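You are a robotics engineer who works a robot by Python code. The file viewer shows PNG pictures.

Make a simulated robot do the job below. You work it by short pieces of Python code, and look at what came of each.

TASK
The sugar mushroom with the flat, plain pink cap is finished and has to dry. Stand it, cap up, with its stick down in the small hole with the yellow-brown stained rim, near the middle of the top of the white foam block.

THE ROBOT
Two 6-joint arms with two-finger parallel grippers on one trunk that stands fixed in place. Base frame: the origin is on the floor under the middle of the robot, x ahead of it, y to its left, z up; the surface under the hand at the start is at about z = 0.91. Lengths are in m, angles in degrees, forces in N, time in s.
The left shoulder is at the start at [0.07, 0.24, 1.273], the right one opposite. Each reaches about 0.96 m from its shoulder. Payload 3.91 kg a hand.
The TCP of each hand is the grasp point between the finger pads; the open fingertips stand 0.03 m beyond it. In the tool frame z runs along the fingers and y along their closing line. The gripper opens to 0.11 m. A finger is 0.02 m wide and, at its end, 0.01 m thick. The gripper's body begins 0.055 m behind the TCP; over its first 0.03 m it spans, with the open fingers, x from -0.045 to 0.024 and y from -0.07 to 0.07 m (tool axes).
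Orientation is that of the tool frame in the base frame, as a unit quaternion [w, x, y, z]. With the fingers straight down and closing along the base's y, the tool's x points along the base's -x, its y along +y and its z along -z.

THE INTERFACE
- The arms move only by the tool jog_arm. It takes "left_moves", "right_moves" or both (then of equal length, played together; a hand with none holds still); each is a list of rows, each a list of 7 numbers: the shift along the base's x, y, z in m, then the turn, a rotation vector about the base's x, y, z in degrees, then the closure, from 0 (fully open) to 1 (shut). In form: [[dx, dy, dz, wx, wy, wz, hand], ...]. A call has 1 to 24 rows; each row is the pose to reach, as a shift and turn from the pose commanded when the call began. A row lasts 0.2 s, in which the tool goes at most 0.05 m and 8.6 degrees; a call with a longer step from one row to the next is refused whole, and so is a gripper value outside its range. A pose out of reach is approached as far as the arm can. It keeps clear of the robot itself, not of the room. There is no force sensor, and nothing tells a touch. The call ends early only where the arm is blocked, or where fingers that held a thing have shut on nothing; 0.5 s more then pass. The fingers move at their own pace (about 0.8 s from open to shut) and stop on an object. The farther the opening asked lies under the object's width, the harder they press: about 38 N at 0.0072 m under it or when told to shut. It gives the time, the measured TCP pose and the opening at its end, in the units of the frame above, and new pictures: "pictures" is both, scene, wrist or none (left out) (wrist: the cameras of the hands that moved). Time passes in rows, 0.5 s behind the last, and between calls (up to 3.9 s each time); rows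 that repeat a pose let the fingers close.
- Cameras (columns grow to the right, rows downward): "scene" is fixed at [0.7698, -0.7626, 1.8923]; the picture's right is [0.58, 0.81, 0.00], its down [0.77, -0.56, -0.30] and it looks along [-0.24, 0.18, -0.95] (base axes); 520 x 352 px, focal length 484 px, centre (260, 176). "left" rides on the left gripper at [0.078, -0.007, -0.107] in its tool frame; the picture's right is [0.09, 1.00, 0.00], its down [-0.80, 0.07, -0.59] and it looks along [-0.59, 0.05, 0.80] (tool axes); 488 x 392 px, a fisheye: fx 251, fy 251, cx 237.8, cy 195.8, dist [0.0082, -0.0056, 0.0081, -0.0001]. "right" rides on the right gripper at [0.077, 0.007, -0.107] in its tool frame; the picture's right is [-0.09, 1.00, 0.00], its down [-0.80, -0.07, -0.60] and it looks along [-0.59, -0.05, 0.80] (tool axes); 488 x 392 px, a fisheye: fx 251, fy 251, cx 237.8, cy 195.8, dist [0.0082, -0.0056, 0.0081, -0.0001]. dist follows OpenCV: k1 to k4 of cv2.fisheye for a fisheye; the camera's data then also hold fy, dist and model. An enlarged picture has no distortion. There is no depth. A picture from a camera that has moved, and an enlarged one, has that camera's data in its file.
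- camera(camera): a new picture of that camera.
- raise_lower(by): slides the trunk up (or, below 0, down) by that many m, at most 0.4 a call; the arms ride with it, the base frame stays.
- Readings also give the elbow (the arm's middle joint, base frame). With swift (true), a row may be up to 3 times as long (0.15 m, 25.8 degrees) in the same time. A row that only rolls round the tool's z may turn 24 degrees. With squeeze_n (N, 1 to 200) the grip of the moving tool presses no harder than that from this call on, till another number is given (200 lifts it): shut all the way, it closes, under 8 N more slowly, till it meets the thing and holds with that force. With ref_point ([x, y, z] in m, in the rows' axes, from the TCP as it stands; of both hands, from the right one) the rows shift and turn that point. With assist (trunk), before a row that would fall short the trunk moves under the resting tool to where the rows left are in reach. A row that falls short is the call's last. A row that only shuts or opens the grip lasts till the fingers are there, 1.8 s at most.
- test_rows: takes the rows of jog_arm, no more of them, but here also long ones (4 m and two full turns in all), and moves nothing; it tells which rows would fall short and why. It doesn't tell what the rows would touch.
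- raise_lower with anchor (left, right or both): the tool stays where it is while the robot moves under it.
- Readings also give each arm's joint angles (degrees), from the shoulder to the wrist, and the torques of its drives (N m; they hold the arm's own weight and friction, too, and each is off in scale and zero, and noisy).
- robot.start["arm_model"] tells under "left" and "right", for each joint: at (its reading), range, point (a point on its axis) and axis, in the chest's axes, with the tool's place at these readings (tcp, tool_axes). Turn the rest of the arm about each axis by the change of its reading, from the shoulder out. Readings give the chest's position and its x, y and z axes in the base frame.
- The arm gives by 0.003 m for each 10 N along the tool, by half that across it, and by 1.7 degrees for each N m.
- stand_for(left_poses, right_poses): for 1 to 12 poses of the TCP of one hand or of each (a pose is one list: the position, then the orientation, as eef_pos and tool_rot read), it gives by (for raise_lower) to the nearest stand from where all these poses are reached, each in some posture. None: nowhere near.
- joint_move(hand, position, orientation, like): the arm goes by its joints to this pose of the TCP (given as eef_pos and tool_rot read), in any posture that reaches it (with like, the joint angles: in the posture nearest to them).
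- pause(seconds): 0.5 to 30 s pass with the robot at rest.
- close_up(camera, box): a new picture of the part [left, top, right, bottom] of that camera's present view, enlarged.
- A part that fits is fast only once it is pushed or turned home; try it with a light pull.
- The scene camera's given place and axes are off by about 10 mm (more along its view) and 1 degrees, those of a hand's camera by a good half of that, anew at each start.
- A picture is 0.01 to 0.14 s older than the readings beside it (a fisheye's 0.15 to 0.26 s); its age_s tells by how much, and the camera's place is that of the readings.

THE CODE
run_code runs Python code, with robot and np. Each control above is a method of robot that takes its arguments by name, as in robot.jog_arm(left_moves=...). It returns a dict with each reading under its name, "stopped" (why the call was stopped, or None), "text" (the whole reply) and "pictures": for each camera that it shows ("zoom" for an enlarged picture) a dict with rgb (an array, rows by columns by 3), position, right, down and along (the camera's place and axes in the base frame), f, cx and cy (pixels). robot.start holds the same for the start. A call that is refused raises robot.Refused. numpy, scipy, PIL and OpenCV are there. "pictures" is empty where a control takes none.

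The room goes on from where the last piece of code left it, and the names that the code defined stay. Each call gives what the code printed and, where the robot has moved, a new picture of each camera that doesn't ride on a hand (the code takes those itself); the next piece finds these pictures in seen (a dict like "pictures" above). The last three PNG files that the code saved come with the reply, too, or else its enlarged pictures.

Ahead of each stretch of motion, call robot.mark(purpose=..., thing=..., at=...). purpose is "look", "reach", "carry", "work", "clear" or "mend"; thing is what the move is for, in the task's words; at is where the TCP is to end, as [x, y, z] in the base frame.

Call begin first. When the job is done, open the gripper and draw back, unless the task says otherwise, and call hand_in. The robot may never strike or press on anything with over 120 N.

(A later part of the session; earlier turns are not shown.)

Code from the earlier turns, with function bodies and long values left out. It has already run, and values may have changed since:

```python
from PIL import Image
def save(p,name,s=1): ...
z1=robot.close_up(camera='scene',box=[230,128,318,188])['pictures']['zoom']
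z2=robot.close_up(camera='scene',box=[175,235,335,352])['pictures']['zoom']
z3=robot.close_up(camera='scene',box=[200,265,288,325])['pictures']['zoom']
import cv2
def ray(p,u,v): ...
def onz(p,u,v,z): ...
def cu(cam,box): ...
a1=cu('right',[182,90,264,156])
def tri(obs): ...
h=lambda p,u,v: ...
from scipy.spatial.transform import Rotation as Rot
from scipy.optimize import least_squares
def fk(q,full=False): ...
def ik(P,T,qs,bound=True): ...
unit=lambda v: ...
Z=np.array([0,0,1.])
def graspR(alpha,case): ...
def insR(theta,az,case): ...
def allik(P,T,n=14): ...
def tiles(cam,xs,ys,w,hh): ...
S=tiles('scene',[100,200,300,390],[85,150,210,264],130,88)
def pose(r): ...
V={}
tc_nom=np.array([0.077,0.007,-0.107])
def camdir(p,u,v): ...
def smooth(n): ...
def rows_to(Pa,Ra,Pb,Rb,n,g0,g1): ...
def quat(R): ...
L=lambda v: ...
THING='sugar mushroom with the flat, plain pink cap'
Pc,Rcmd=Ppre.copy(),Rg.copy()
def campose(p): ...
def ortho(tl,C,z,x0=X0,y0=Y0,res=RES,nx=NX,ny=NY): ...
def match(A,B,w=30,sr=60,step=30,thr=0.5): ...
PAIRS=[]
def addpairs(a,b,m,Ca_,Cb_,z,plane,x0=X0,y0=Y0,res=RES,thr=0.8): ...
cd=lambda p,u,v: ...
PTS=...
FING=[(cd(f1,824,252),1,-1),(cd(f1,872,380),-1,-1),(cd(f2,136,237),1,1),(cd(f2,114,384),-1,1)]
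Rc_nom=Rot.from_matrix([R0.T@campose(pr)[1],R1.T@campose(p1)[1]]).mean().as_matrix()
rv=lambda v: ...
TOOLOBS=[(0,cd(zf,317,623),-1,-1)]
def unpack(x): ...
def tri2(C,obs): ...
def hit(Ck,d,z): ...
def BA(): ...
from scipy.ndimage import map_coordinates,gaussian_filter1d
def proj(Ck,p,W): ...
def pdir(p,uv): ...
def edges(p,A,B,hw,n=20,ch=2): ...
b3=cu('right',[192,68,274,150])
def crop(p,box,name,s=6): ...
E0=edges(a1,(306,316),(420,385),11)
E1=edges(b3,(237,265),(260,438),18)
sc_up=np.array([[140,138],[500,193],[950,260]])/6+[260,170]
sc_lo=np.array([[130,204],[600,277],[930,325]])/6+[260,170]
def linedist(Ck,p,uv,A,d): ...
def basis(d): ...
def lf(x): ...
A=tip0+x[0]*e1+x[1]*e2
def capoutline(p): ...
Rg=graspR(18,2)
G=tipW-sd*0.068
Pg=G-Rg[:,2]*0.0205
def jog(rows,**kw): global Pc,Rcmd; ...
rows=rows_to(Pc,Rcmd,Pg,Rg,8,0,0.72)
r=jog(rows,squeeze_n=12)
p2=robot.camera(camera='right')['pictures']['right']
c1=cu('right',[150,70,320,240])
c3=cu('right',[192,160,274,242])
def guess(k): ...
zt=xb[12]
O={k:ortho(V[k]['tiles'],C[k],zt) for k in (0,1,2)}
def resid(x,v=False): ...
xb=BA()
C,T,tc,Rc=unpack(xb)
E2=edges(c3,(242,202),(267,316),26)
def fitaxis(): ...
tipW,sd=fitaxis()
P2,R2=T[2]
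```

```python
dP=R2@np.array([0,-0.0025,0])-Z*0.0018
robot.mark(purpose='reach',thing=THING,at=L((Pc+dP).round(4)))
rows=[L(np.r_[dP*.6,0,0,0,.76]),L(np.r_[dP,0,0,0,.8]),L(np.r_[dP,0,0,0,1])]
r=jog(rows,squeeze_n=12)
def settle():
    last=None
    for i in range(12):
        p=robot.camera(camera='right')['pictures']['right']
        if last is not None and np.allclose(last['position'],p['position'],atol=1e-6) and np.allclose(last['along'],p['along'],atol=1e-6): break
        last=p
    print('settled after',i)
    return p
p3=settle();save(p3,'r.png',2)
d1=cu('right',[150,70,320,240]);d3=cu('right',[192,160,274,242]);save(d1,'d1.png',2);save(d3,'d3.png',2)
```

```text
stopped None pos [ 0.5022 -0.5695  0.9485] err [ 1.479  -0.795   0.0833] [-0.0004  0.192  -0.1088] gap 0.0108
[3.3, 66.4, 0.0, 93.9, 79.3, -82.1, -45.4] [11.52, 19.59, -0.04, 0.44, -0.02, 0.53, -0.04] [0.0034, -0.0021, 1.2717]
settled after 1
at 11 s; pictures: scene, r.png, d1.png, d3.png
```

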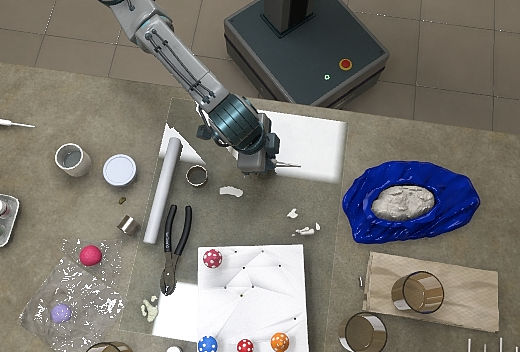

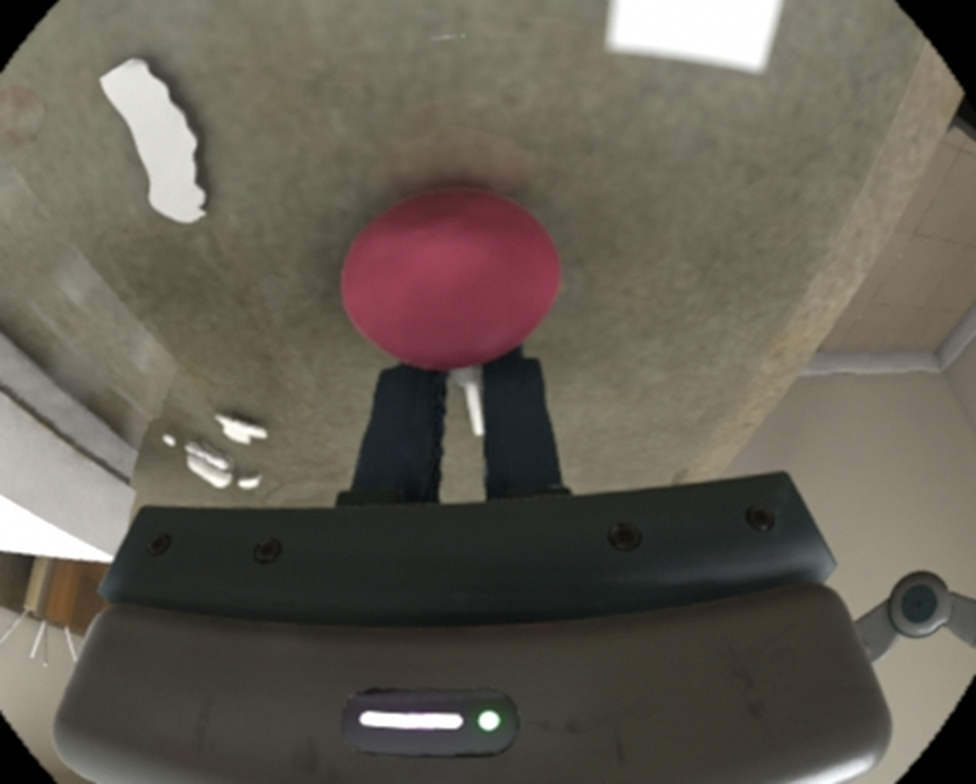

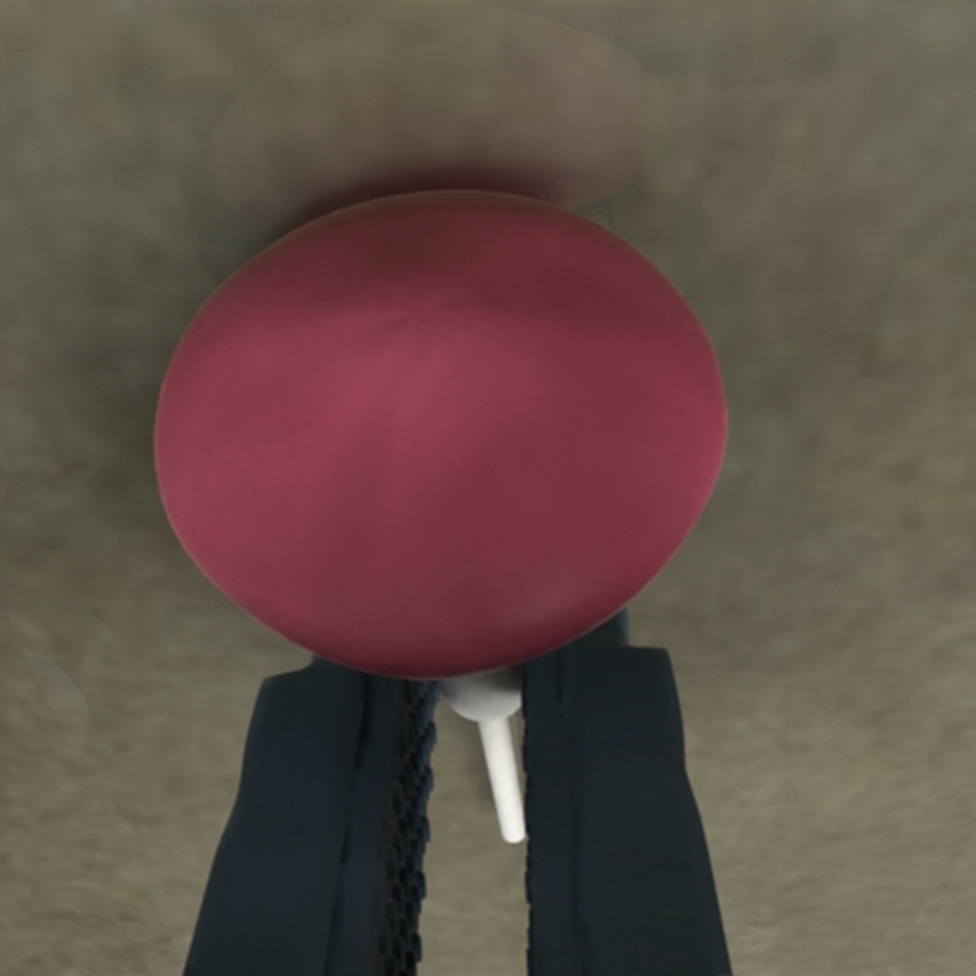

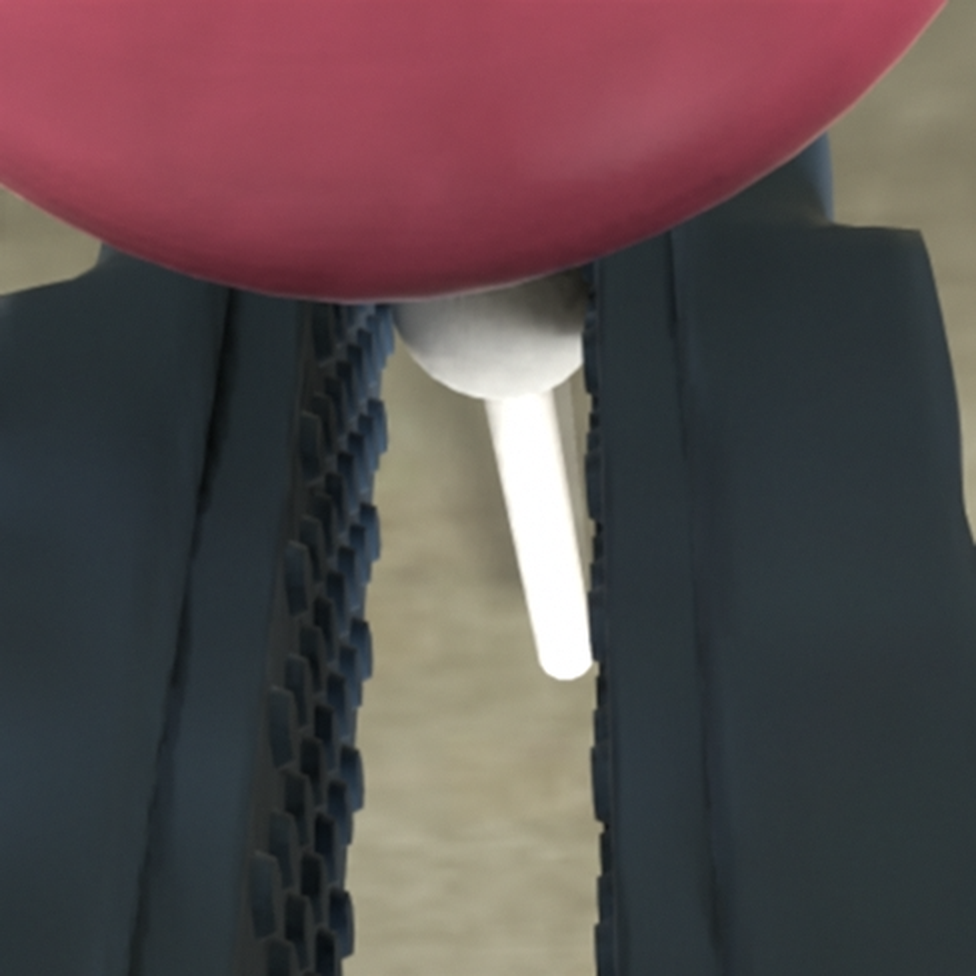

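```python
V[3]=dict(pose=pose(r),full=p3,cmd=(Pc.copy(),Rcmd.copy()))
V[3]['tiles']=tiles('right',[60,160,260],[0,110],130,130)
zs3=cu('scene',[230,128,318,188]);save(zs3,'zs3.png',2)
C[3]=guess(3);zt=xb[12]
O={k:ortho(V[k]['tiles'],C[k],zt) for k in (0,2,3)}
for a in (0,2): addpairs(a,3,match(O[a],O[3],w=24,sr=20,step=24),C[a],C[3],zt,0)
xb=BA();C,T,tc,Rc=unpack(xb)
print('moved',(T[3][0]-T[2][0])*1000,dP*1000,np.degrees(Rot.from_matrix(T[3][1]@T[2][1].T).as_rotvec()))
tipW,sd=fitaxis()
# mushroom model in camera-2 frame
tip2=C[2][1].T@(tipW-C[2][0]);sd2=C[2][1].T@sd
co=pdir(c1,capoutline(c1))[::12]
capP=co*(((tip2-0.1075*sd2)@sd2)/(co@sd2))[:,None]
cc=tip2-0.1075*sd2;print(np.linalg.norm(capP-cc,axis=1)[::25]*1000)
def tipend(p,Lp,Rp):
    mid=(Lp+Rp)/2;k=np.polyfit(mid[:,1],mid[:,0],1);v=np.arange(mid[-1,1],mid[-1,1]+60,.1);u=np.polyval(k,v)
    g=map_coordinates(p['rgb'][...,2].astype(float),[v-.5,u-.5],order=1);i=gaussian_filter1d(g,7,order=1).argmin();return np.array([u[i],v[i]])
I0=(np.zeros(3),np.eye(3))
te2=tipend(c3,*E2);s_end=linedist(I0,c3,[te2],tip2,sd2)[1][0]
off2=(linedist(I0,c3,E2[0],tip2,sd2)[0]+linedist(I0,c3,E2[1],tip2,sd2)[0]).mean()/2
print(te2,s_end,off2)
def fitmush(pcap,pst,E,te):
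    ob=capoutline(pcap);cen=ob.mean(0);ang=np.arctan2(*(ob-cen).T);rad=np.linalg.norm(ob-cen,axis=1)
    g=tip2-0.068*sd2
    def f(x):
        e1,e2=basis(sd2);Rr=rv(x[3]*e1+x[4]*e2)
        cp=(capP-g)@Rr.T+g+x[:3];tp=Rr@(tip2-g)+g+x[:3];d=Rr@sd2
        uv=proj(I0,pcap,cp)-cen
        e=(np.linalg.norm(uv,axis=1)-np.interp(np.arctan2(*uv.T),ang,rad,period=2*np.pi))/pcap['f']*115
        m=(linedist(I0,pst,E[0],tp,d)[0]+linedist(I0,pst,E[1],tp,d)[0])/2
        f.out=(tp,d)
        return np.r_[e*.5,m*1000,(linedist(I0,pst,[te],tp,d)[1]-s_end)*1000*1.5]
    s=least_squares(f,np.zeros(5),diff_step=None,x_scale=1e-3,loss='soft_l1',f_scale=.1);f(s.x);print('mush fit',s.x[:3]*1000,np.degrees(s.x[3:]),s.fun.std())
    return f.out
E3=edges(d3,(261,208),(274,285),21);te3=tipend(d3,*E3);print(te3)
tipC,sdC=fitmush(d1,d3,E3,te3)
tipT=tc+Rc@tipC;sdT=Rc@sdC;print(tipT,sdT,tipT-0.068*sdT)
print('world tip now',C[3][0]+C[3][1]@tipC-tipW)
```

```text
0 3 135 133
2 3 140 131
0 1 rms mm 0.061
0 s rms mm 0.077
1 s rms mm 0.062
0 2 rms mm 0.083
1 2 rms mm 0.08
0 3 rms mm 0.075
2 3 rms mm 0.102
hole [ 0.6961 -0.77    0.9745] 0.02
h2 [ 0.6954 -0.7438  0.9748] 0.03
h3 [ 0.6578 -0.7371  0.9745] 0.03
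h4 [ 0.6538 -0.6904  0.9747] 0.04
h5 [ 0.6943 -0.6804  0.9746] 0.06
h6 [ 0.7863 -0.7153  0.9746] 0.15
tip [ 0.5485 -0.5124  0.9157] 0.27
capc [ 0.4782 -0.5918  0.936 ] 0.1
scene [-0.0134 -0.0085 -0.0047] [-0.3194 -0.3713 -0.3546] 
mount [0.0007 0.0026 0.0044] [-0.1554 -0.3232 -0.181 ] 
planes [0.9099 0.98   0.0093 0.0289] [0.0013 0.05   0.0002 0.0013]
0 [ 0.0005 -0.     -0.0013] [-0.0364  0.0356  0.0147]
1 [ 0.0014 -0.0008 -0.0015] [ 0.0655 -0.0492  0.041 ]
2 [ 0.0002 -0.0006  0.0012] [ 0.0048 -0.1361  0.0652]
3 [-0.002   0.001   0.0005] [ 0.0404 -0.1825  0.0228]
moved [ 2.4989 -2.1958 -0.9727] [ 1.876  -1.6524 -1.8099] [-0.0804 -0.1123  0.0672]
axis rms 0.05898961186949371 [ 0.0001  0.     -0.0001  0.0002]
[27.0153 26.9941 26.0934 24.6078 23.9226 24.6465 24.4163 24.6458 25.1805 26.3891]
[271.131  333.2679] 0.005059914080498405 6.00075276321709e-05
[285.5521 339.8753]
mush fit [ 2.4999  0.684  -0.7506] [ 0.2376 -0.1546] 0.03829086024636084
[-0.0603 -0.0003  0.0542] [-0.8735 -0.0038  0.4868] [-0.0009 -0.      0.0211]
world tip now [ 0.0009 -0.0007  0.0003]
at 11 s; pictures: zs3.png
```

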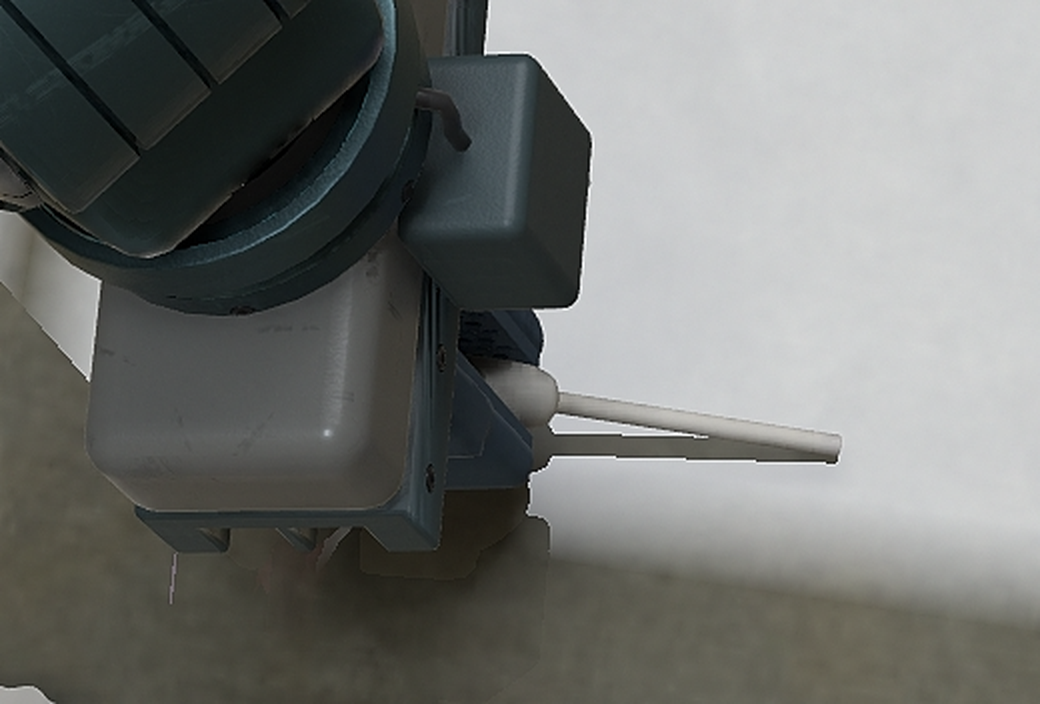

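```python
hole=tri2(C,PTS['hole'])[0]
def insR2(az,sdT):
    R=insR(np.degrees(np.arccos(sdT[2])),az,2);a=R@sdT;ax=np.cross(a,-Z)
    return rv(ax)@R
Ri=insR2(-70,sdT);print(Ri@sdT)
gT=tipT-0.068*sdT
tipEnd=hole+Z*0.02+Ri[:,1]*0.003
G0=Pc+Rcmd@gT;G1=tipEnd+Z*0.068
ctrl=[G0,G0+Z*0.16,G1+Z*0.06+np.array([-0.02,0.07,0]),G1]
n=24;rvec=Rot.from_matrix(Ri@Rcmd.T).as_rotvec();print(np.degrees(np.linalg.norm(rvec)))
rows=[];q=np.array(r['right_joint angles']);dotted=hole+[-0.076,-0.005,0.06]
for i in range(1,n+1):
    t=i/n;s=t*t*(3-2*t)
    g=(1-s)**3*ctrl[0]+3*(1-s)**2*s*ctrl[1]+3*(1-s)*s*s*ctrl[2]+s**3*ctrl[3]
    u=np.clip((t-0.1)/0.88,0,1);u=0.75*u*u*(3-2*u)+0.25*u
    R=rv(rvec*u)@Rcmd;P=g-R@gT
    rows.append(L(np.r_[P-Pc,np.degrees(rvec*u),1]))
    q,e=ik(P,R,q)
    body=[P+R@np.array([a,b,-0.055]) for a in (-0.045,0.024) for b in (-.07,.07)]
    print(i,q.round(),round(e,1),'tip',P+R@tipT,'body',round(min(b[2] for b in body),3),'dot',round(np.linalg.norm((g-dotted)[:2]),3))
d=np.diff(np.vstack([np.zeros(7),rows]),axis=0);print(np.linalg.norm(d[:,:3],axis=1).max(),np.linalg.norm(d[:,3:6],axis=1).max())
print(robot.test_rows(right_moves=rows)['text'])
```

```text
[ 0.  0. -1.]
96.82011029417654
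1 [  4.  66.   0.  93.  79. -83. -46.] 0.0 tip [ 0.5498 -0.5132  0.9179] body 0.996 dot 0.241
2 [  4.  66.   0.  94.  79. -83. -45.] 0.0 tip [ 0.55   -0.5134  0.9248] body 1.003 dot 0.241
3 [  5.  67.   0.  94.  79. -84. -45.] 0.0 tip [ 0.5503 -0.5138  0.9347] body 1.013 dot 0.24
4 [  7.  67.   0.  95.  78. -87. -45.] 0.0 tip [ 0.5509 -0.5148  0.9464] body 1.027 dot 0.238
5 [ 11.  66.   0.  95.  75. -92. -46.] 0.0 tip [ 0.5527 -0.5171  0.9595] body 1.043 dot 0.234
6 [ 15.  64.   0.  95.  71. -97. -48.] 0.0 tip [ 0.5559 -0.5212  0.9731] body 1.06 dot 0.227
7 [  20.   61.    0.   95.   66. -103.  -52.] 0.0 tip [ 0.561  -0.5276  0.9864] body 1.077 dot 0.218
8 [  25.   58.    0.   94.   59. -109.  -57.] 0.0 tip [ 0.5681 -0.5364  0.9989] body 1.094 dot 0.206
9 [  30.   55.    0.   92.   50. -114.  -64.] 0.0 tip [ 0.5772 -0.548   1.0099] body 1.108 dot 0.192
10 [  33.   53.    0.   90.   43. -115.  -71.] 8.2 tip [ 0.588  -0.5621  1.019 ] body 1.116 dot 0.175
11 [  36.   50.    0.   88.   34. -115.  -80.] 13.9 tip [ 0.6002 -0.5786  1.026 ] body 1.122 dot 0.156
12 [  41.   46.    0.   84.   23. -115.  -89.] 11.3 tip [ 0.6132 -0.5971  1.0306] body 1.124 dot 0.137
13 [  44.   43.    0.   81.   13. -115.  -98.] 0.0 tip [ 0.6266 -0.617   1.033 ] body 1.125 dot 0.118
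14 [  46.   41.    0.   77.    6. -111. -105.] 0.0 tip [ 0.6396 -0.6377  1.0332] body 1.122 dot 0.101
15 [  47.   40.    0.   74.    0. -106. -111.] 0.0 tip [ 0.6518 -0.6587  1.0315] body 1.118 dot 0.087
16 [  48.   39.    0.   72.   -4. -101. -116.] 0.0 tip [ 0.6627 -0.6791  1.0282] body 1.112 dot 0.076
17 [  48.   38.    0.   70.   -8.  -95. -119.] 0.0 tip [ 0.6719 -0.6985  1.0236] body 1.104 dot 0.07
18 [  48.   38.    0.   68.  -11.  -90. -122.] 0.0 tip [ 0.6793 -0.7162  1.0182] body 1.096 dot 0.068
19 [  47.   38.    0.   66.  -13.  -85. -124.] 0.0 tip [ 0.6848 -0.7319  1.0126] body 1.087 dot 0.068
20 [  46.   38.    0.   65.  -15.  -81. -126.] 0.0 tip [ 0.6887 -0.7452  1.007 ] body 1.079 dot 0.07
21 [  45.   38.    0.   65.  -17.  -78. -127.] 0.0 tip [ 0.6911 -0.756   1.002 ] body 1.072 dot 0.071
22 [  44.   38.    0.   64.  -18.  -75. -128.] 0.0 tip [ 0.6925 -0.764   0.9981] body 1.066 dot 0.072
23 [  43.   38.    0.   64.  -19.  -73. -128.] 0.0 tip [ 0.6931 -0.7692  0.9955] body 1.063 dot 0.073
24 [  43.   38.    0.   64.  -19.  -72. -129.] 0.0 tip [ 0.6932 -0.771   0.9946] body 1.061 dot 0.073
0.0233307974505578 6.289752414041236
right hand would fall short: row 10, 11, 12, 13, 14 (row 10: joint 5 at its end (1 is at the shoulder); short by 0.012 m and 3.0 degrees; another posture of the arm reaches the last pose; with assist the robot looks for a place from which the rows are in reach)
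at 11 s; pictures: scene
```

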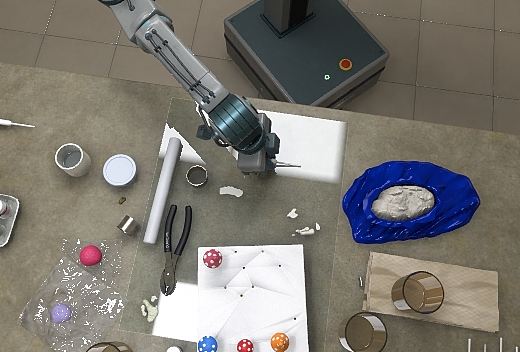

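```python
qa,_=ik(Pc,Rcmd,np.array(r['right_joint angles']));qb,_=ik(G1-Ri@gT,Ri,[43,38,0,64,-19,-72,-129])
ctrl=[G0,G0+Z*0.15,G1+Z*0.06+np.array([-0.005,0.07,0]),G1]
rows=[];q=qa
for i in range(1,n+1):
    t=i/n;s=t*t*(3-2*t)
    g=(1-s)**3*ctrl[0]+3*(1-s)**2*s*ctrl[1]+3*(1-s)*s*s*ctrl[2]+s**3*ctrl[3]
    u=np.clip((t-0.1)/0.88,0,1);u=0.75*u*u*(3-2*u)+0.25*u
    dR=Rot.from_matrix(fk(qa+(qb-qa)*u)[1]@Rcmd.T) if u<1 else Rot.from_matrix(Ri@Rcmd.T)
    R=dR.as_matrix()@Rcmd;P=g-R@gT
    rows.append(L(np.r_[P-Pc,np.degrees(dR.as_rotvec()),1]))
    q,e=ik(P,R,q)
    body=[P+R@np.array([a,b,-0.055]) for a in (-0.045,0.024) for b in (-.07,.07)]
    print(i,q.round(),round(e,1),'tip',P+R@tipT,'body',round(min(b[2] for b in body),3),'dot',round(np.linalg.norm((g-dotted)[:2]),3))
d=np.diff(np.vstack([np.zeros(7),rows]),axis=0);print(np.linalg.norm(d[:,:3],axis=1).max(),np.linalg.norm(d[:,3:6],axis=1).max())
print(robot.test_rows(right_moves=rows)['text'])
```

```text
1 [  4.  66.   0.  93.  79. -83. -46.] 0.0 tip [ 0.5498 -0.5132  0.9178] body 0.996 dot 0.241
2 [  4.  66.   0.  94.  79. -83. -45.] 0.0 tip [ 0.55   -0.5134  0.9242] body 1.002 dot 0.241
3 [  4.  67.   0.  94.  80. -83. -45.] 0.0 tip [ 0.5506 -0.5138  0.934 ] body 1.011 dot 0.24
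4 [  4.  69.   0.  96.  80. -82. -45.] 0.0 tip [ 0.552  -0.515   0.9462] body 1.022 dot 0.237
5 [  4.  71.   0.  98.  79. -81. -45.] 0.0 tip [ 0.5547 -0.5174  0.96  ] body 1.033 dot 0.233
6 [  5.  72.   0.  99.  77. -81. -46.] 0.0 tip [ 0.5594 -0.5215  0.9745] body 1.046 dot 0.227
7 [  8.  72.   0. 100.  73. -82. -48.] 0.0 tip [ 0.5664 -0.5278  0.9888] body 1.058 dot 0.218
8 [ 11.  70.   0. 100.  68. -85. -50.] 0.0 tip [ 0.5756 -0.5365  1.0021] body 1.071 dot 0.206
9 [ 15.  67.   0. 100.  62. -88. -55.] 0.0 tip [ 0.5871 -0.5477  1.0138] body 1.082 dot 0.191
10 [ 20.  64.   0.  99.  55. -92. -61.] 0.0 tip [ 0.6004 -0.5616  1.0234] body 1.093 dot 0.174
11 [ 24.  60.   0.  97.  47. -95. -68.] 0.0 tip [ 0.6151 -0.5777  1.0306] body 1.097 dot 0.155
12 [ 28.  56.   0.  94.  38. -96. -76.] 0.0 tip [ 0.6303 -0.596   1.0351] body 1.098 dot 0.136
13 [ 32.  53.   0.  91.  30. -96. -84.] 0.0 tip [ 0.6453 -0.6157  1.0372] body 1.098 dot 0.118
14 [ 35.  50.   0.  88.  22. -95. -92.] 0.0 tip [ 0.6593 -0.6364  1.0369] body 1.096 dot 0.101
15 [  37.   47.    0.   84.   15.  -92. -100.] 0.0 tip [ 0.6715 -0.6573  1.0345] body 1.093 dot 0.088
16 [  39.   45.    0.   81.    9.  -89. -106.] 0.0 tip [ 0.6816 -0.6779  1.0305] body 1.089 dot 0.079
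17 [  41.   43.    0.   77.    3.  -86. -112.] 0.0 tip [ 0.6891 -0.6974  1.0253] body 1.085 dot 0.074
18 [  42.   41.    0.   74.   -2.  -83. -116.] 0.0 tip [ 0.694  -0.7153  1.0194] body 1.08 dot 0.072
19 [  43.   40.    0.   71.   -7.  -80. -120.] 0.0 tip [ 0.6966 -0.7313  1.0132] body 1.075 dot 0.072
20 [  43.   39.    0.   69.  -11.  -77. -123.] 0.0 tip [ 0.6972 -0.7448  1.0073] body 1.071 dot 0.072
21 [  43.   39.    0.   67.  -14.  -75. -125.] 0.0 tip [ 0.6965 -0.7557  1.0021] body 1.067 dot 0.073
22 [  43.   38.    0.   65.  -16.  -74. -127.] 0.0 tip [ 0.6952 -0.7639  0.9981] body 1.064 dot 0.073
23 [  43.   38.    0.   65.  -18.  -73. -128.] 0.0 tip [ 0.6938 -0.7692  0.9955] body 1.062 dot 0.073
24 [  43.   38.    0.   64.  -19.  -72. -129.] 0.0 tip [ 0.6932 -0.771   0.9946] body 1.061 dot 0.073
0.023896800982802124 6.651320982961569
every row is in reach
at 11 s; pictures: scene
```

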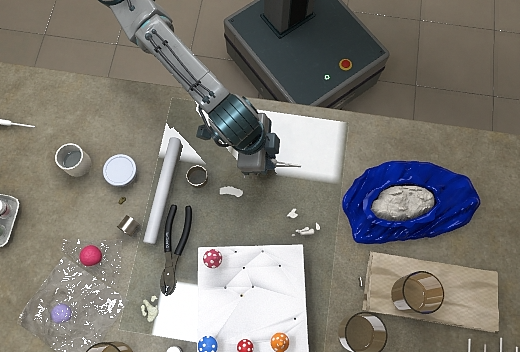

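```python
SF=[cu('scene',[x,y,x+88,y+60]) for y in (240,290) for x in (190,230)]
Pfin=hole-Z*0.04-Ri@tipT
robot.mark(purpose='carry',thing=THING,at=L(Pfin.round(4)))
r=jog(rows)
p4=settle();save(p4,'r.png',2)
V[4]=dict(pose=pose(r),full=p4,cmd=(Pc.copy(),Rcmd.copy()))
e1_=cu('right',[150,70,320,240]);e3_=cu('right',[192,160,274,242]);save(e3_,'d3.png',2)
zs4=cu('scene',[175,235,335,352]);save(zs4,'zs4.png',2)
```

```text
stopped None pos [ 0.6863 -0.7552  1.0718] err [-0.8088 -1.1206 -1.8173] [ 0.0013  0.0646 -0.2343] gap 0.0108
[42.4, 38.3, 0.0, 65.9, -18.2, -73.2, -128.4] [22.17, 13.14, 0.1, 5.44, -0.67, 0.78, 0.0] [0.0055, -0.0027, 1.2709]
settled after 1
at 16 s; pictures: scene, r.png, d3.png, zs4.png
```

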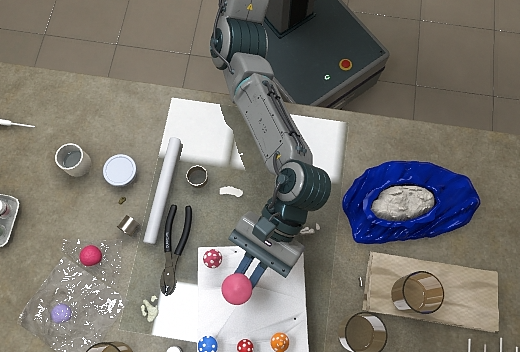

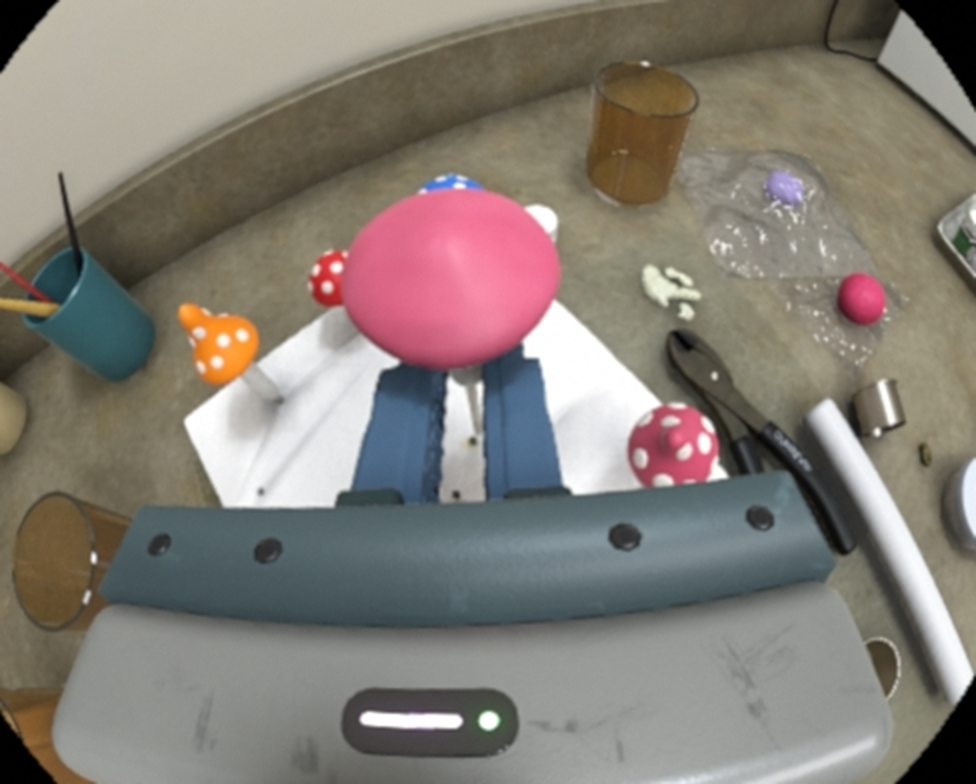

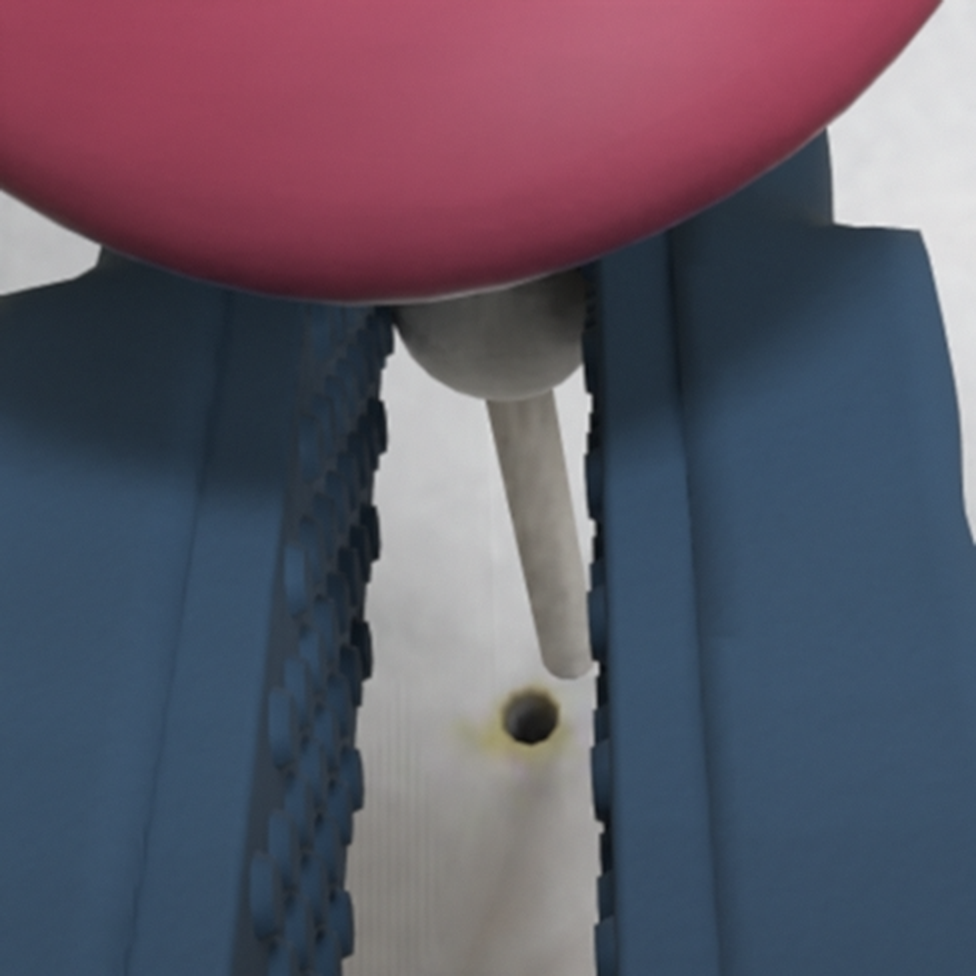

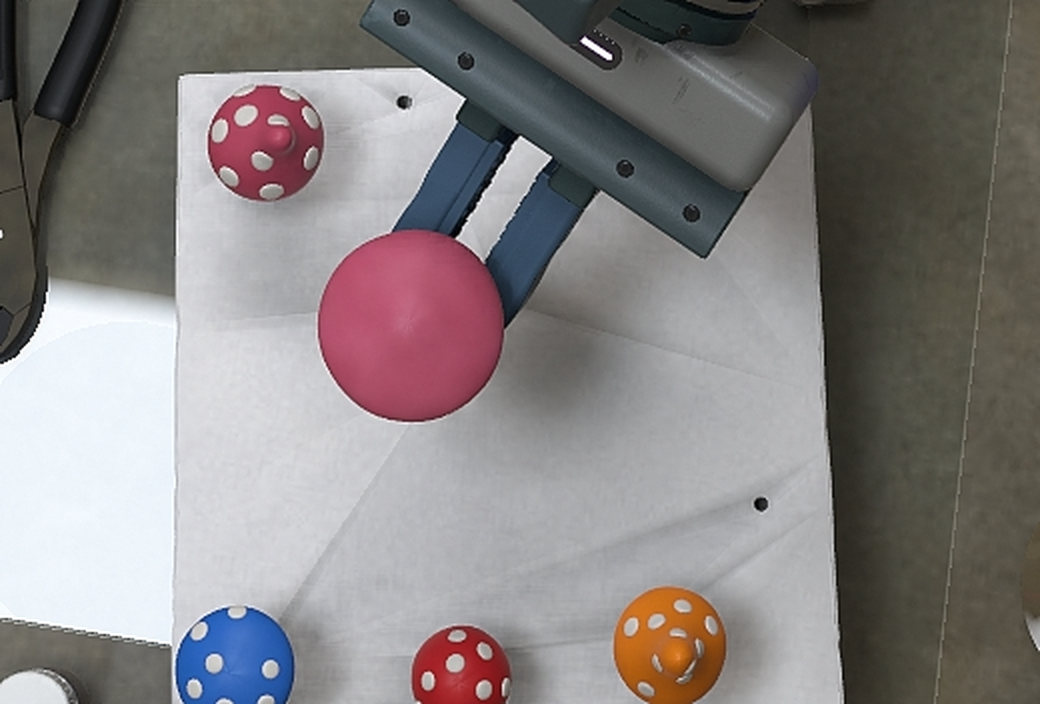

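```python
def sidetiles():
    return [cu('right',b) for b in ([60,90,170,200],[150,40,260,150],[250,40,360,150],[270,100,380,210],[340,30,450,140],[340,130,450,240],[10,160,120,270])]
V[4]['tiles']=sidetiles()
S2=S+tiles('scene',[0],[85,150,210,264],130,88)
g2=cu('right',[192,190,274,272]);g6=cu('right',[85,185,167,267]);save(g2,'g2.png',2);save(g6,'g6.png',2)
C[4]=guess(4);zt=xb[12]
OG=dict(x0=0.42,y0=-1.25,res=0.0005,nx=1200,ny=1400)
OS=ortho(S2,C['s'],zt,**OG);CS_used=C['s'];O4=ortho(V[4]['tiles'],C[4],zt,**OG)
Image.fromarray(np.vstack([OS[0][::2,::2],O4[0][::2,::2]]).astype(np.uint8)).save('o.png')
m=match(OS,O4,w=24,sr=20,step=20);print(len(m));print(m[m[:,4]>.75][::5].round(2))
```

```text
45
[[ 44.   204.    -3.46  -7.29   0.96]
 [ 84.   184.    -3.84  -7.85   0.89]
 [164.   184.    -3.05  -7.54   0.88]
 [204.   764.     0.02  -4.93   0.83]
 [244.   704.     0.04  -4.78   0.95]
 [284.   644.    -0.22  -4.96   0.89]
 [304.   664.    -0.03  -5.07   0.89]]
at 16 s; pictures: g2.png, g6.png, o.png
```

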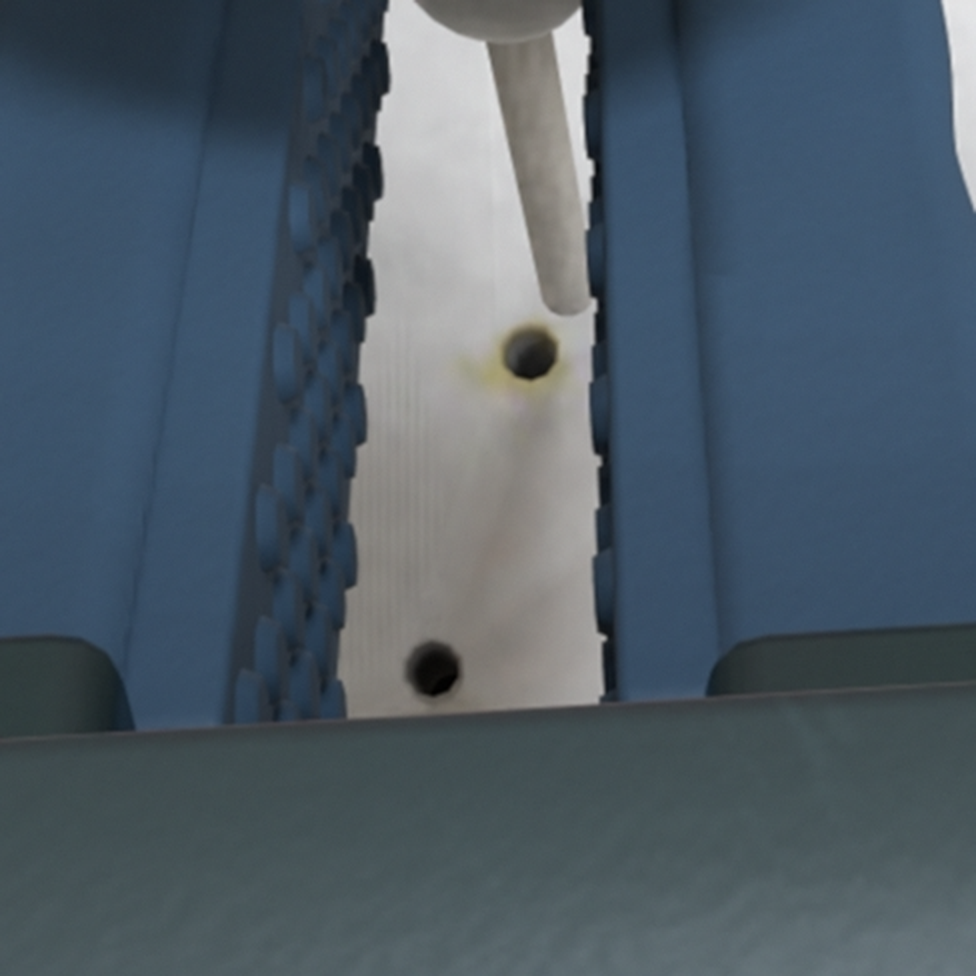

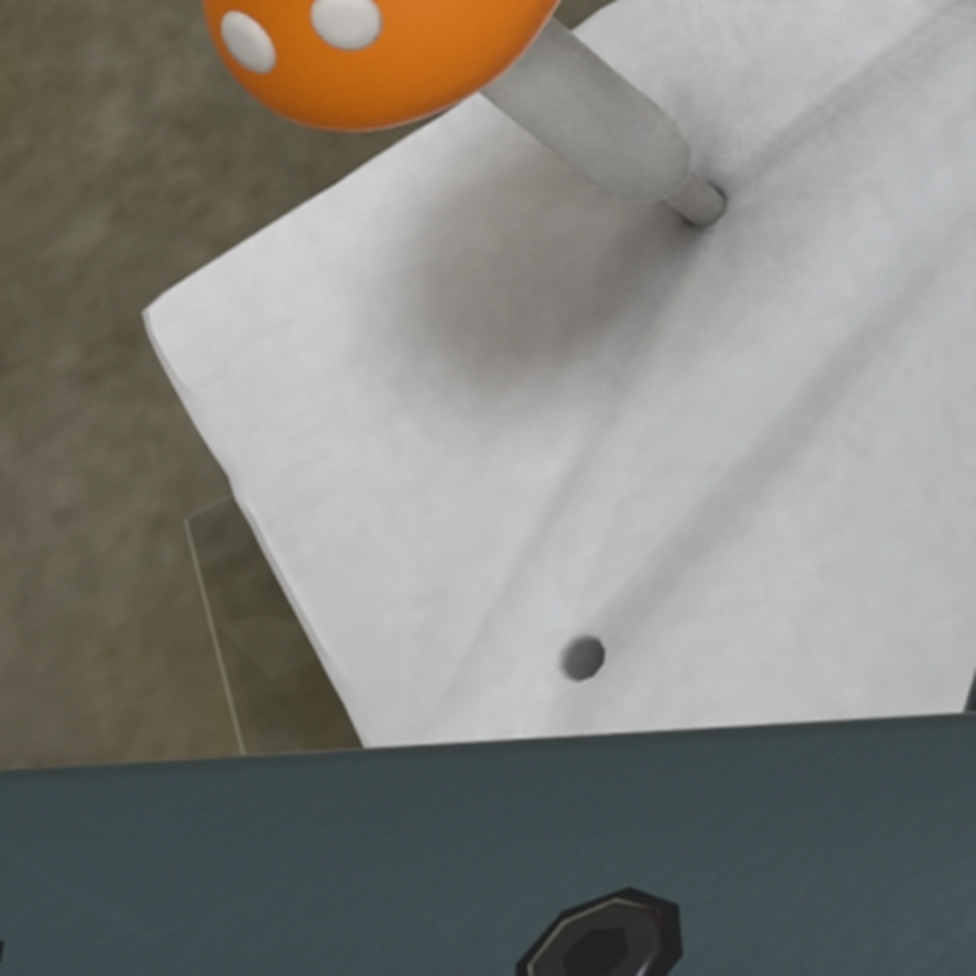

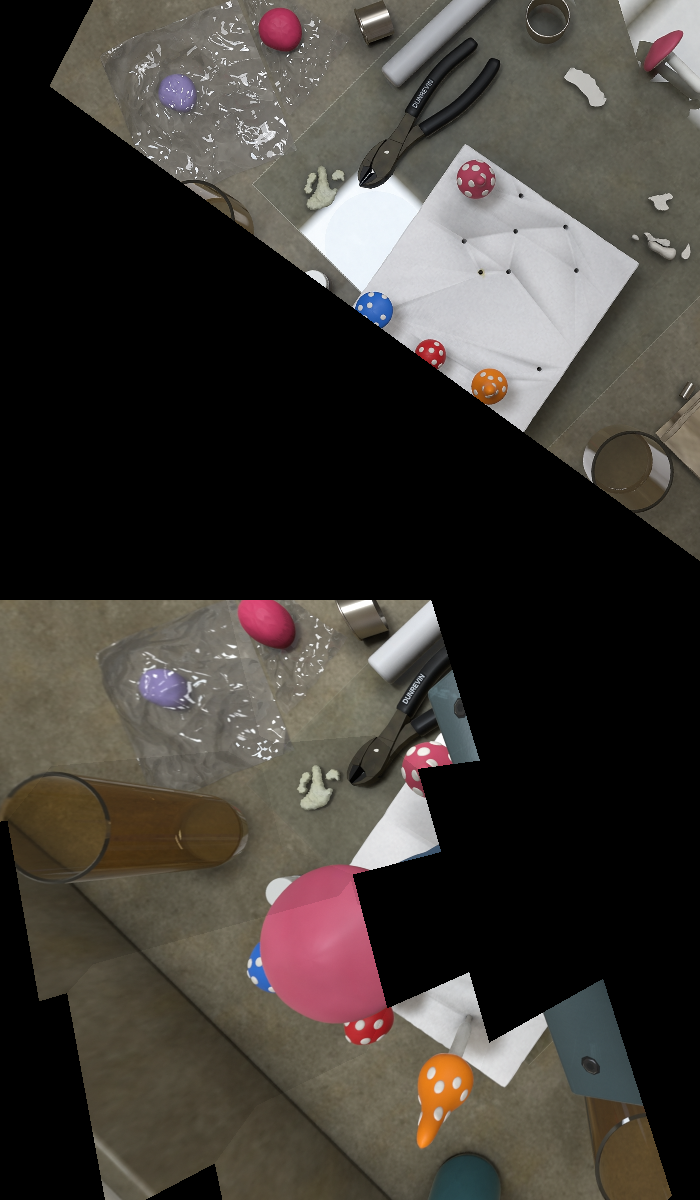

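```python
addpairs('s',4,m,CS_used,C[4],zt,0,x0=OG['x0'],y0=OG['y0'],thr=.75)
def blob(p,u,v,r0,ch=None,arc=None):
    g=p['rgb'].astype(float)[...,0];c=np.array([u,v],float)
    for it in range(2):
        pts=[]
        for a in np.radians(np.arange(0,360,6) if arc is None else np.arange(arc[0],arc[1],4)):
            s=np.arange(r0*.6,r0*1.4,.1);d=np.array([np.cos(a),np.sin(a)]);q=c+s[:,None]*d
            pf=gaussian_filter1d(map_coordinates(g,[q[:,1]-.5,q[:,0]-.5],order=1),7,order=1);pts.append(q[pf.argmax()])
        pts=np.array(pts)
        if arc is not None: return pts
        el=cv2.fitEllipse(pts.astype(np.float32));c=np.array(el[0])
    print('blob',c,np.round(el[1],2));return c
PTS['hole']+= [(4,pdir(g2,blob(g2,265,176,13.5))[0])]
PTS['h2']+= [(4,pdir(g2,blob(g2,216.5,334.5,13.5))[0])]
PTS['h6']+= [(4,pdir(g6,blob(g6,291.5,329,11.3))[0])]
PTS['hole'][0]=('s',pdir(z3,blob(z3,245.3,180,6.8))[0])
PTS['h2'][0]=('s',pdir(z3,blob(z3,311.5,127.5,7))[0])
PTS['h6'][0]=('s',pdir(z2,blob(z2,380.5,252,3.6))[0])
xb=BA();C,T,tc,Rc=unpack(xb)
def inv(p):
    q=dict(p);q['rgb']=255-p['rgb'];return q
def stickobs(p):
    E=edges(inv(p),(261,208),(270,258),19);return E,tipend(inv(p),E[0]+0,E[1]+0) 
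E4=edges(inv(e3_),(261,208),(271,265),20)
mid=(E4[0]+E4[1])/2;k=np.polyfit(mid[:,1],mid[:,0],1);v=np.arange(325,350,.1);u=np.polyval(k,v)
g=map_coordinates(e3_['rgb'][...,2].astype(float),[v-.5,u-.5],order=1);i=gaussian_filter1d(g,7,order=1).argmax();te4=np.array([u[i],v[i]]);print(te4,(E4[1]-E4[0])[::4,0])
tipC,sdC=fitmush(e1_,e3_,E4,te4)
tipT=tc+Rc@tipC;sdT=Rc@sdC;print(tipT,sdT)
hole=tri2(C,PTS['hole'])[0]
tw=C[4][0]+C[4][1]@tipC;sw=C[4][1]@sdC
print('tip-hole',(tw-hole)*1000,'lean deg',np.degrees(sw[:2]))
zc=cu('scene',[195,260,283,320]);o=capoutline(zc);el=cv2.fitEllipse(hit(C['s'],pdir(zc,o),(tw-0.1075*sw)[2])[:,:2].astype(np.float32)*1000)
print(el,(tw-0.1075*sw)*1000)
def overlay(p,Ck,name,box=(225,290,335,400),s=9):
    im=np.array(Image.fromarray(p['rgb']).crop(box).resize(((box[2]-box[0])*s,(box[3]-box[1])*s),Image.BICUBIC))
    a=np.radians(np.arange(0,360,15));e1,e2=basis(sdC)
    for uv,col in ((proj(I0,p,tipC+0.002*(np.outer(np.cos(a),e1)+np.outer(np.sin(a),e2))),(255,0,0)),(proj(Ck,p,hole+0.00225*np.c_[np.cos(a),np.sin(a),0*a]),(0,200,0))):
        for q in uv: cv2.circle(im,tuple(int(round(x)) for x in (q-box[:2])*s-.5),2,col,-1)
    Image.fromarray(im).save(name)
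overlay(e3_,C[4],'ov.png')
```

```text
s 4 32 32
blob [264.988  176.8061] [25.62 27.36]
blob [216.1931 334.4106] [26.36 27.35]
blob [291.7393 329.2231] [19.47 23.7 ]
blob [245.3092 180.0263] [13.35 13.74]
blob [311.9191 127.8592] [13.42 15.99]
blob [380.5838 252.0853] [6.87 6.98]
0 1 rms mm 0.062
0 s rms mm 0.078
1 s rms mm 0.064
0 2 rms mm 0.084
1 2 rms mm 0.079
0 3 rms mm 0.076
2 3 rms mm 0.103
s 4 rms mm 0.077
hole [ 0.6967 -0.7712  0.9748] 0.04
h2 [ 0.6962 -0.745   0.975 ] 0.1
h3 [ 0.6584 -0.7382  0.9748] 0.04
h4 [ 0.6545 -0.6913  0.975 ] 0.05
h5 [ 0.6951 -0.6813  0.9749] 0.07
h6 [ 0.7874 -0.7165  0.9748] 0.19
tip [ 0.5491 -0.5123  0.9158] 0.27
capc [ 0.4784 -0.5919  0.9362] 0.09
scene [-0.0127 -0.0101 -0.0009] [-0.3111 -0.3801 -0.4746] 
mount [0.0008 0.003  0.0034] [-0.0925 -0.3269 -0.0528] 
planes [0.91   0.98   0.0093 0.0281] [0.0008 0.05   0.0002 0.0007]
0 [ 0.0005  0.0001 -0.0006] [0.0265 0.0415 0.0259]
1 [ 0.0018 -0.0009 -0.0016] [ 0.0832 -0.0223  0.0699]
2 [ 0.0005 -0.0007  0.0008] [ 0.0159 -0.118   0.0899]
3 [-0.0017  0.0009  0.    ] [ 0.0511 -0.1645  0.0474]
4 [-0.0003  0.0008  0.0016] [ 0.1011 -0.1242  0.092 ]
[287.1701 339.8   ] [-33.0946 -32.5036 -32.0111 -31.3216 -30.9277]
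mush fit [ 2.5741  0.54   -1.0888] [ 0.1084 -0.2445] 0.913999860145951
[-0.0599 -0.0001  0.0529] [-0.8744 -0.0041  0.4852]
tip-hole [-4.9473  0.8252 20.4683] lean deg [0.0735 0.1779]
((692.48681640625, -771.2539672851562), (49.05375289916992, 49.71590042114258), 78.29273986816406) [ 691.6341 -770.7369 1102.7935]
at 16 s; pictures: ov.png
```

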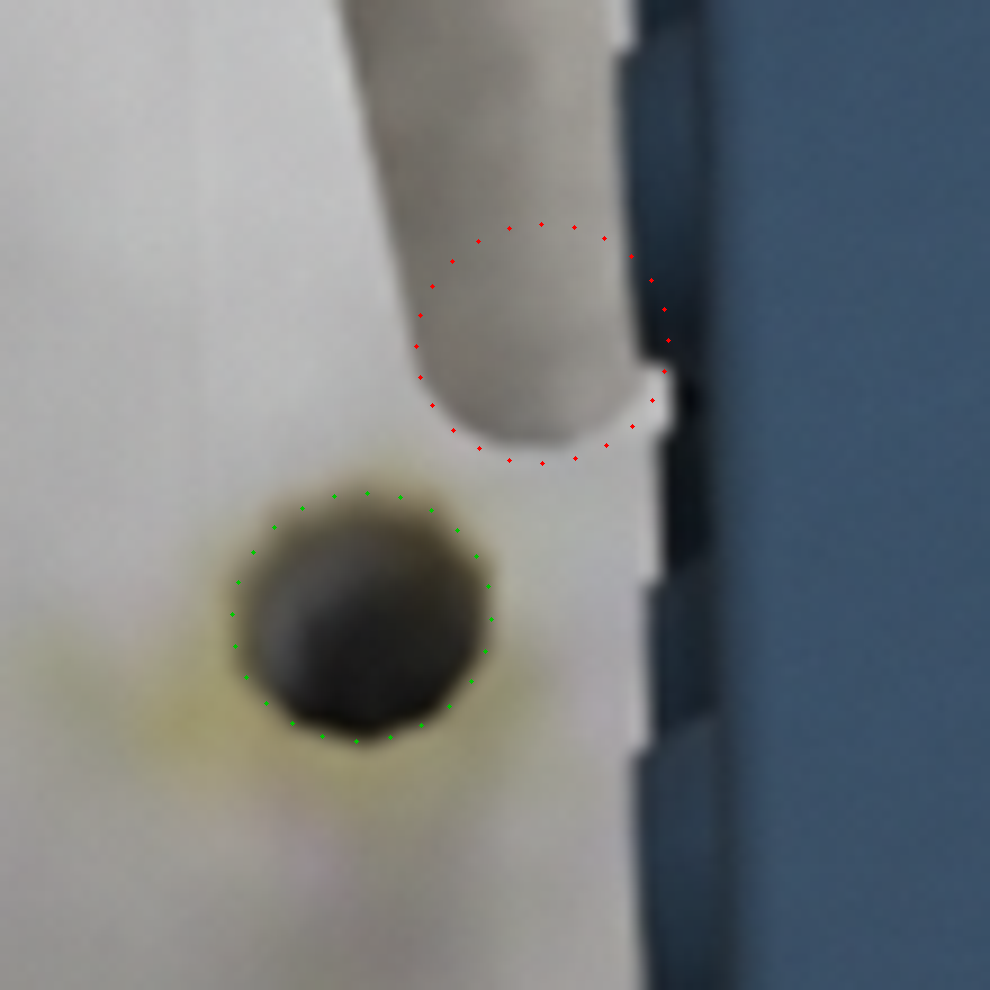

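```python
tipW,sd=fitaxis()
tip2=C[2][1].T@(tipW-C[2][0]);sd2=C[2][1].T@sd
capP=co*(((tip2-0.108*sd2)@sd2)/(co@sd2))[:,None]
s_end=linedist(I0,c3,[te2],tip2,sd2)[1][0]
def refine_outline(p,uv,w=5):
    im=p['rgb'].astype(float);cen=uv.mean(0);out=[];st=[]
    s=np.arange(-w,w+.01,.1)
    for q in uv:
        d=unit(q-cen);qq=q+s[:,None]*d
        g=np.sqrt(sum(gaussian_filter1d(map_coordinates(im[...,c],[qq[:,1]-.5,qq[:,0]-.5],order=1),7,order=1)**2 for c in range(3)))
        out.append(qq[g.argmax()]);st.append(g.max())
    return np.array(out),np.array(st)
capoutline0=capoutline
uv2,_=refine_outline(c1,capoutline0(c1)[::6],2.5)
co=pdir(c1,uv2);capP=co*(((tip2-0.108*sd2)@sd2)/(co@sd2))[:,None]
ref3=capoutline0(d1)[::6]
def capoutline(p): return refine_outline(p,ref3,4)[0]
tipC,sdC=fitmush(e1_,e3_,E4,te4)
tipT=tc+Rc@tipC;sdT=Rc@sdC;print(tipT,sdT,proj(I0,e3_,tipC))
tw=C[4][0]+C[4][1]@tipC;sw=C[4][1]@sdC
print('tip-hole',(tw-hole)*1000,'lean deg',np.degrees(sw[:2]))
o=refine_outline(zc,capoutline0(zc)[::4],3)[0];el=cv2.fitEllipse(hit(C['s'],pdir(zc,o),(tw-0.108*sw)[2])[:,:2].astype(np.float32)*1000)
print(el,(tw-0.108*sw)*1000)
im=cv2.resize(e1_['rgb'],None,fx=2,fy=2,interpolation=cv2.INTER_CUBIC)
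for q in capoutline(e1_): cv2.circle(im,tuple(int(x) for x in q*2),1,(0,255,0),-1)
Image.fromarray(im).save('ov2.png');overlay(e3_,C[4],'ov.png');save(zc,'zc.png',2)
dm=tri2(C,[('s',cd(z2,266,143)),(4,camdir(p4,673/2,447/2))]);print('dotted',dm[0]-hole)
```

```text
axis rms 0.0584562761569063 [ 0.0001  0.     -0.002  -0.    ]
mush fit [ 2.5122  0.6273 -0.9291] [ 0.073 -0.141] 0.0816574995723309
[-0.0606 -0.0002  0.0537] [-0.8735 -0.0034  0.4868] [[285.0314 327.8259]]
tip-hole [-4.7461  0.4925 19.5318] lean deg [0.0689 0.0675]
((692.4679565429688, -771.222412109375), (49.375091552734375, 49.974342346191406), 79.18543243408203) [ 691.8433 -770.863  1102.3575]
dotted [-0.0795 -0.0041  0.0455]
at 16 s; pictures: ov2.png, ov.png, zc.png
```

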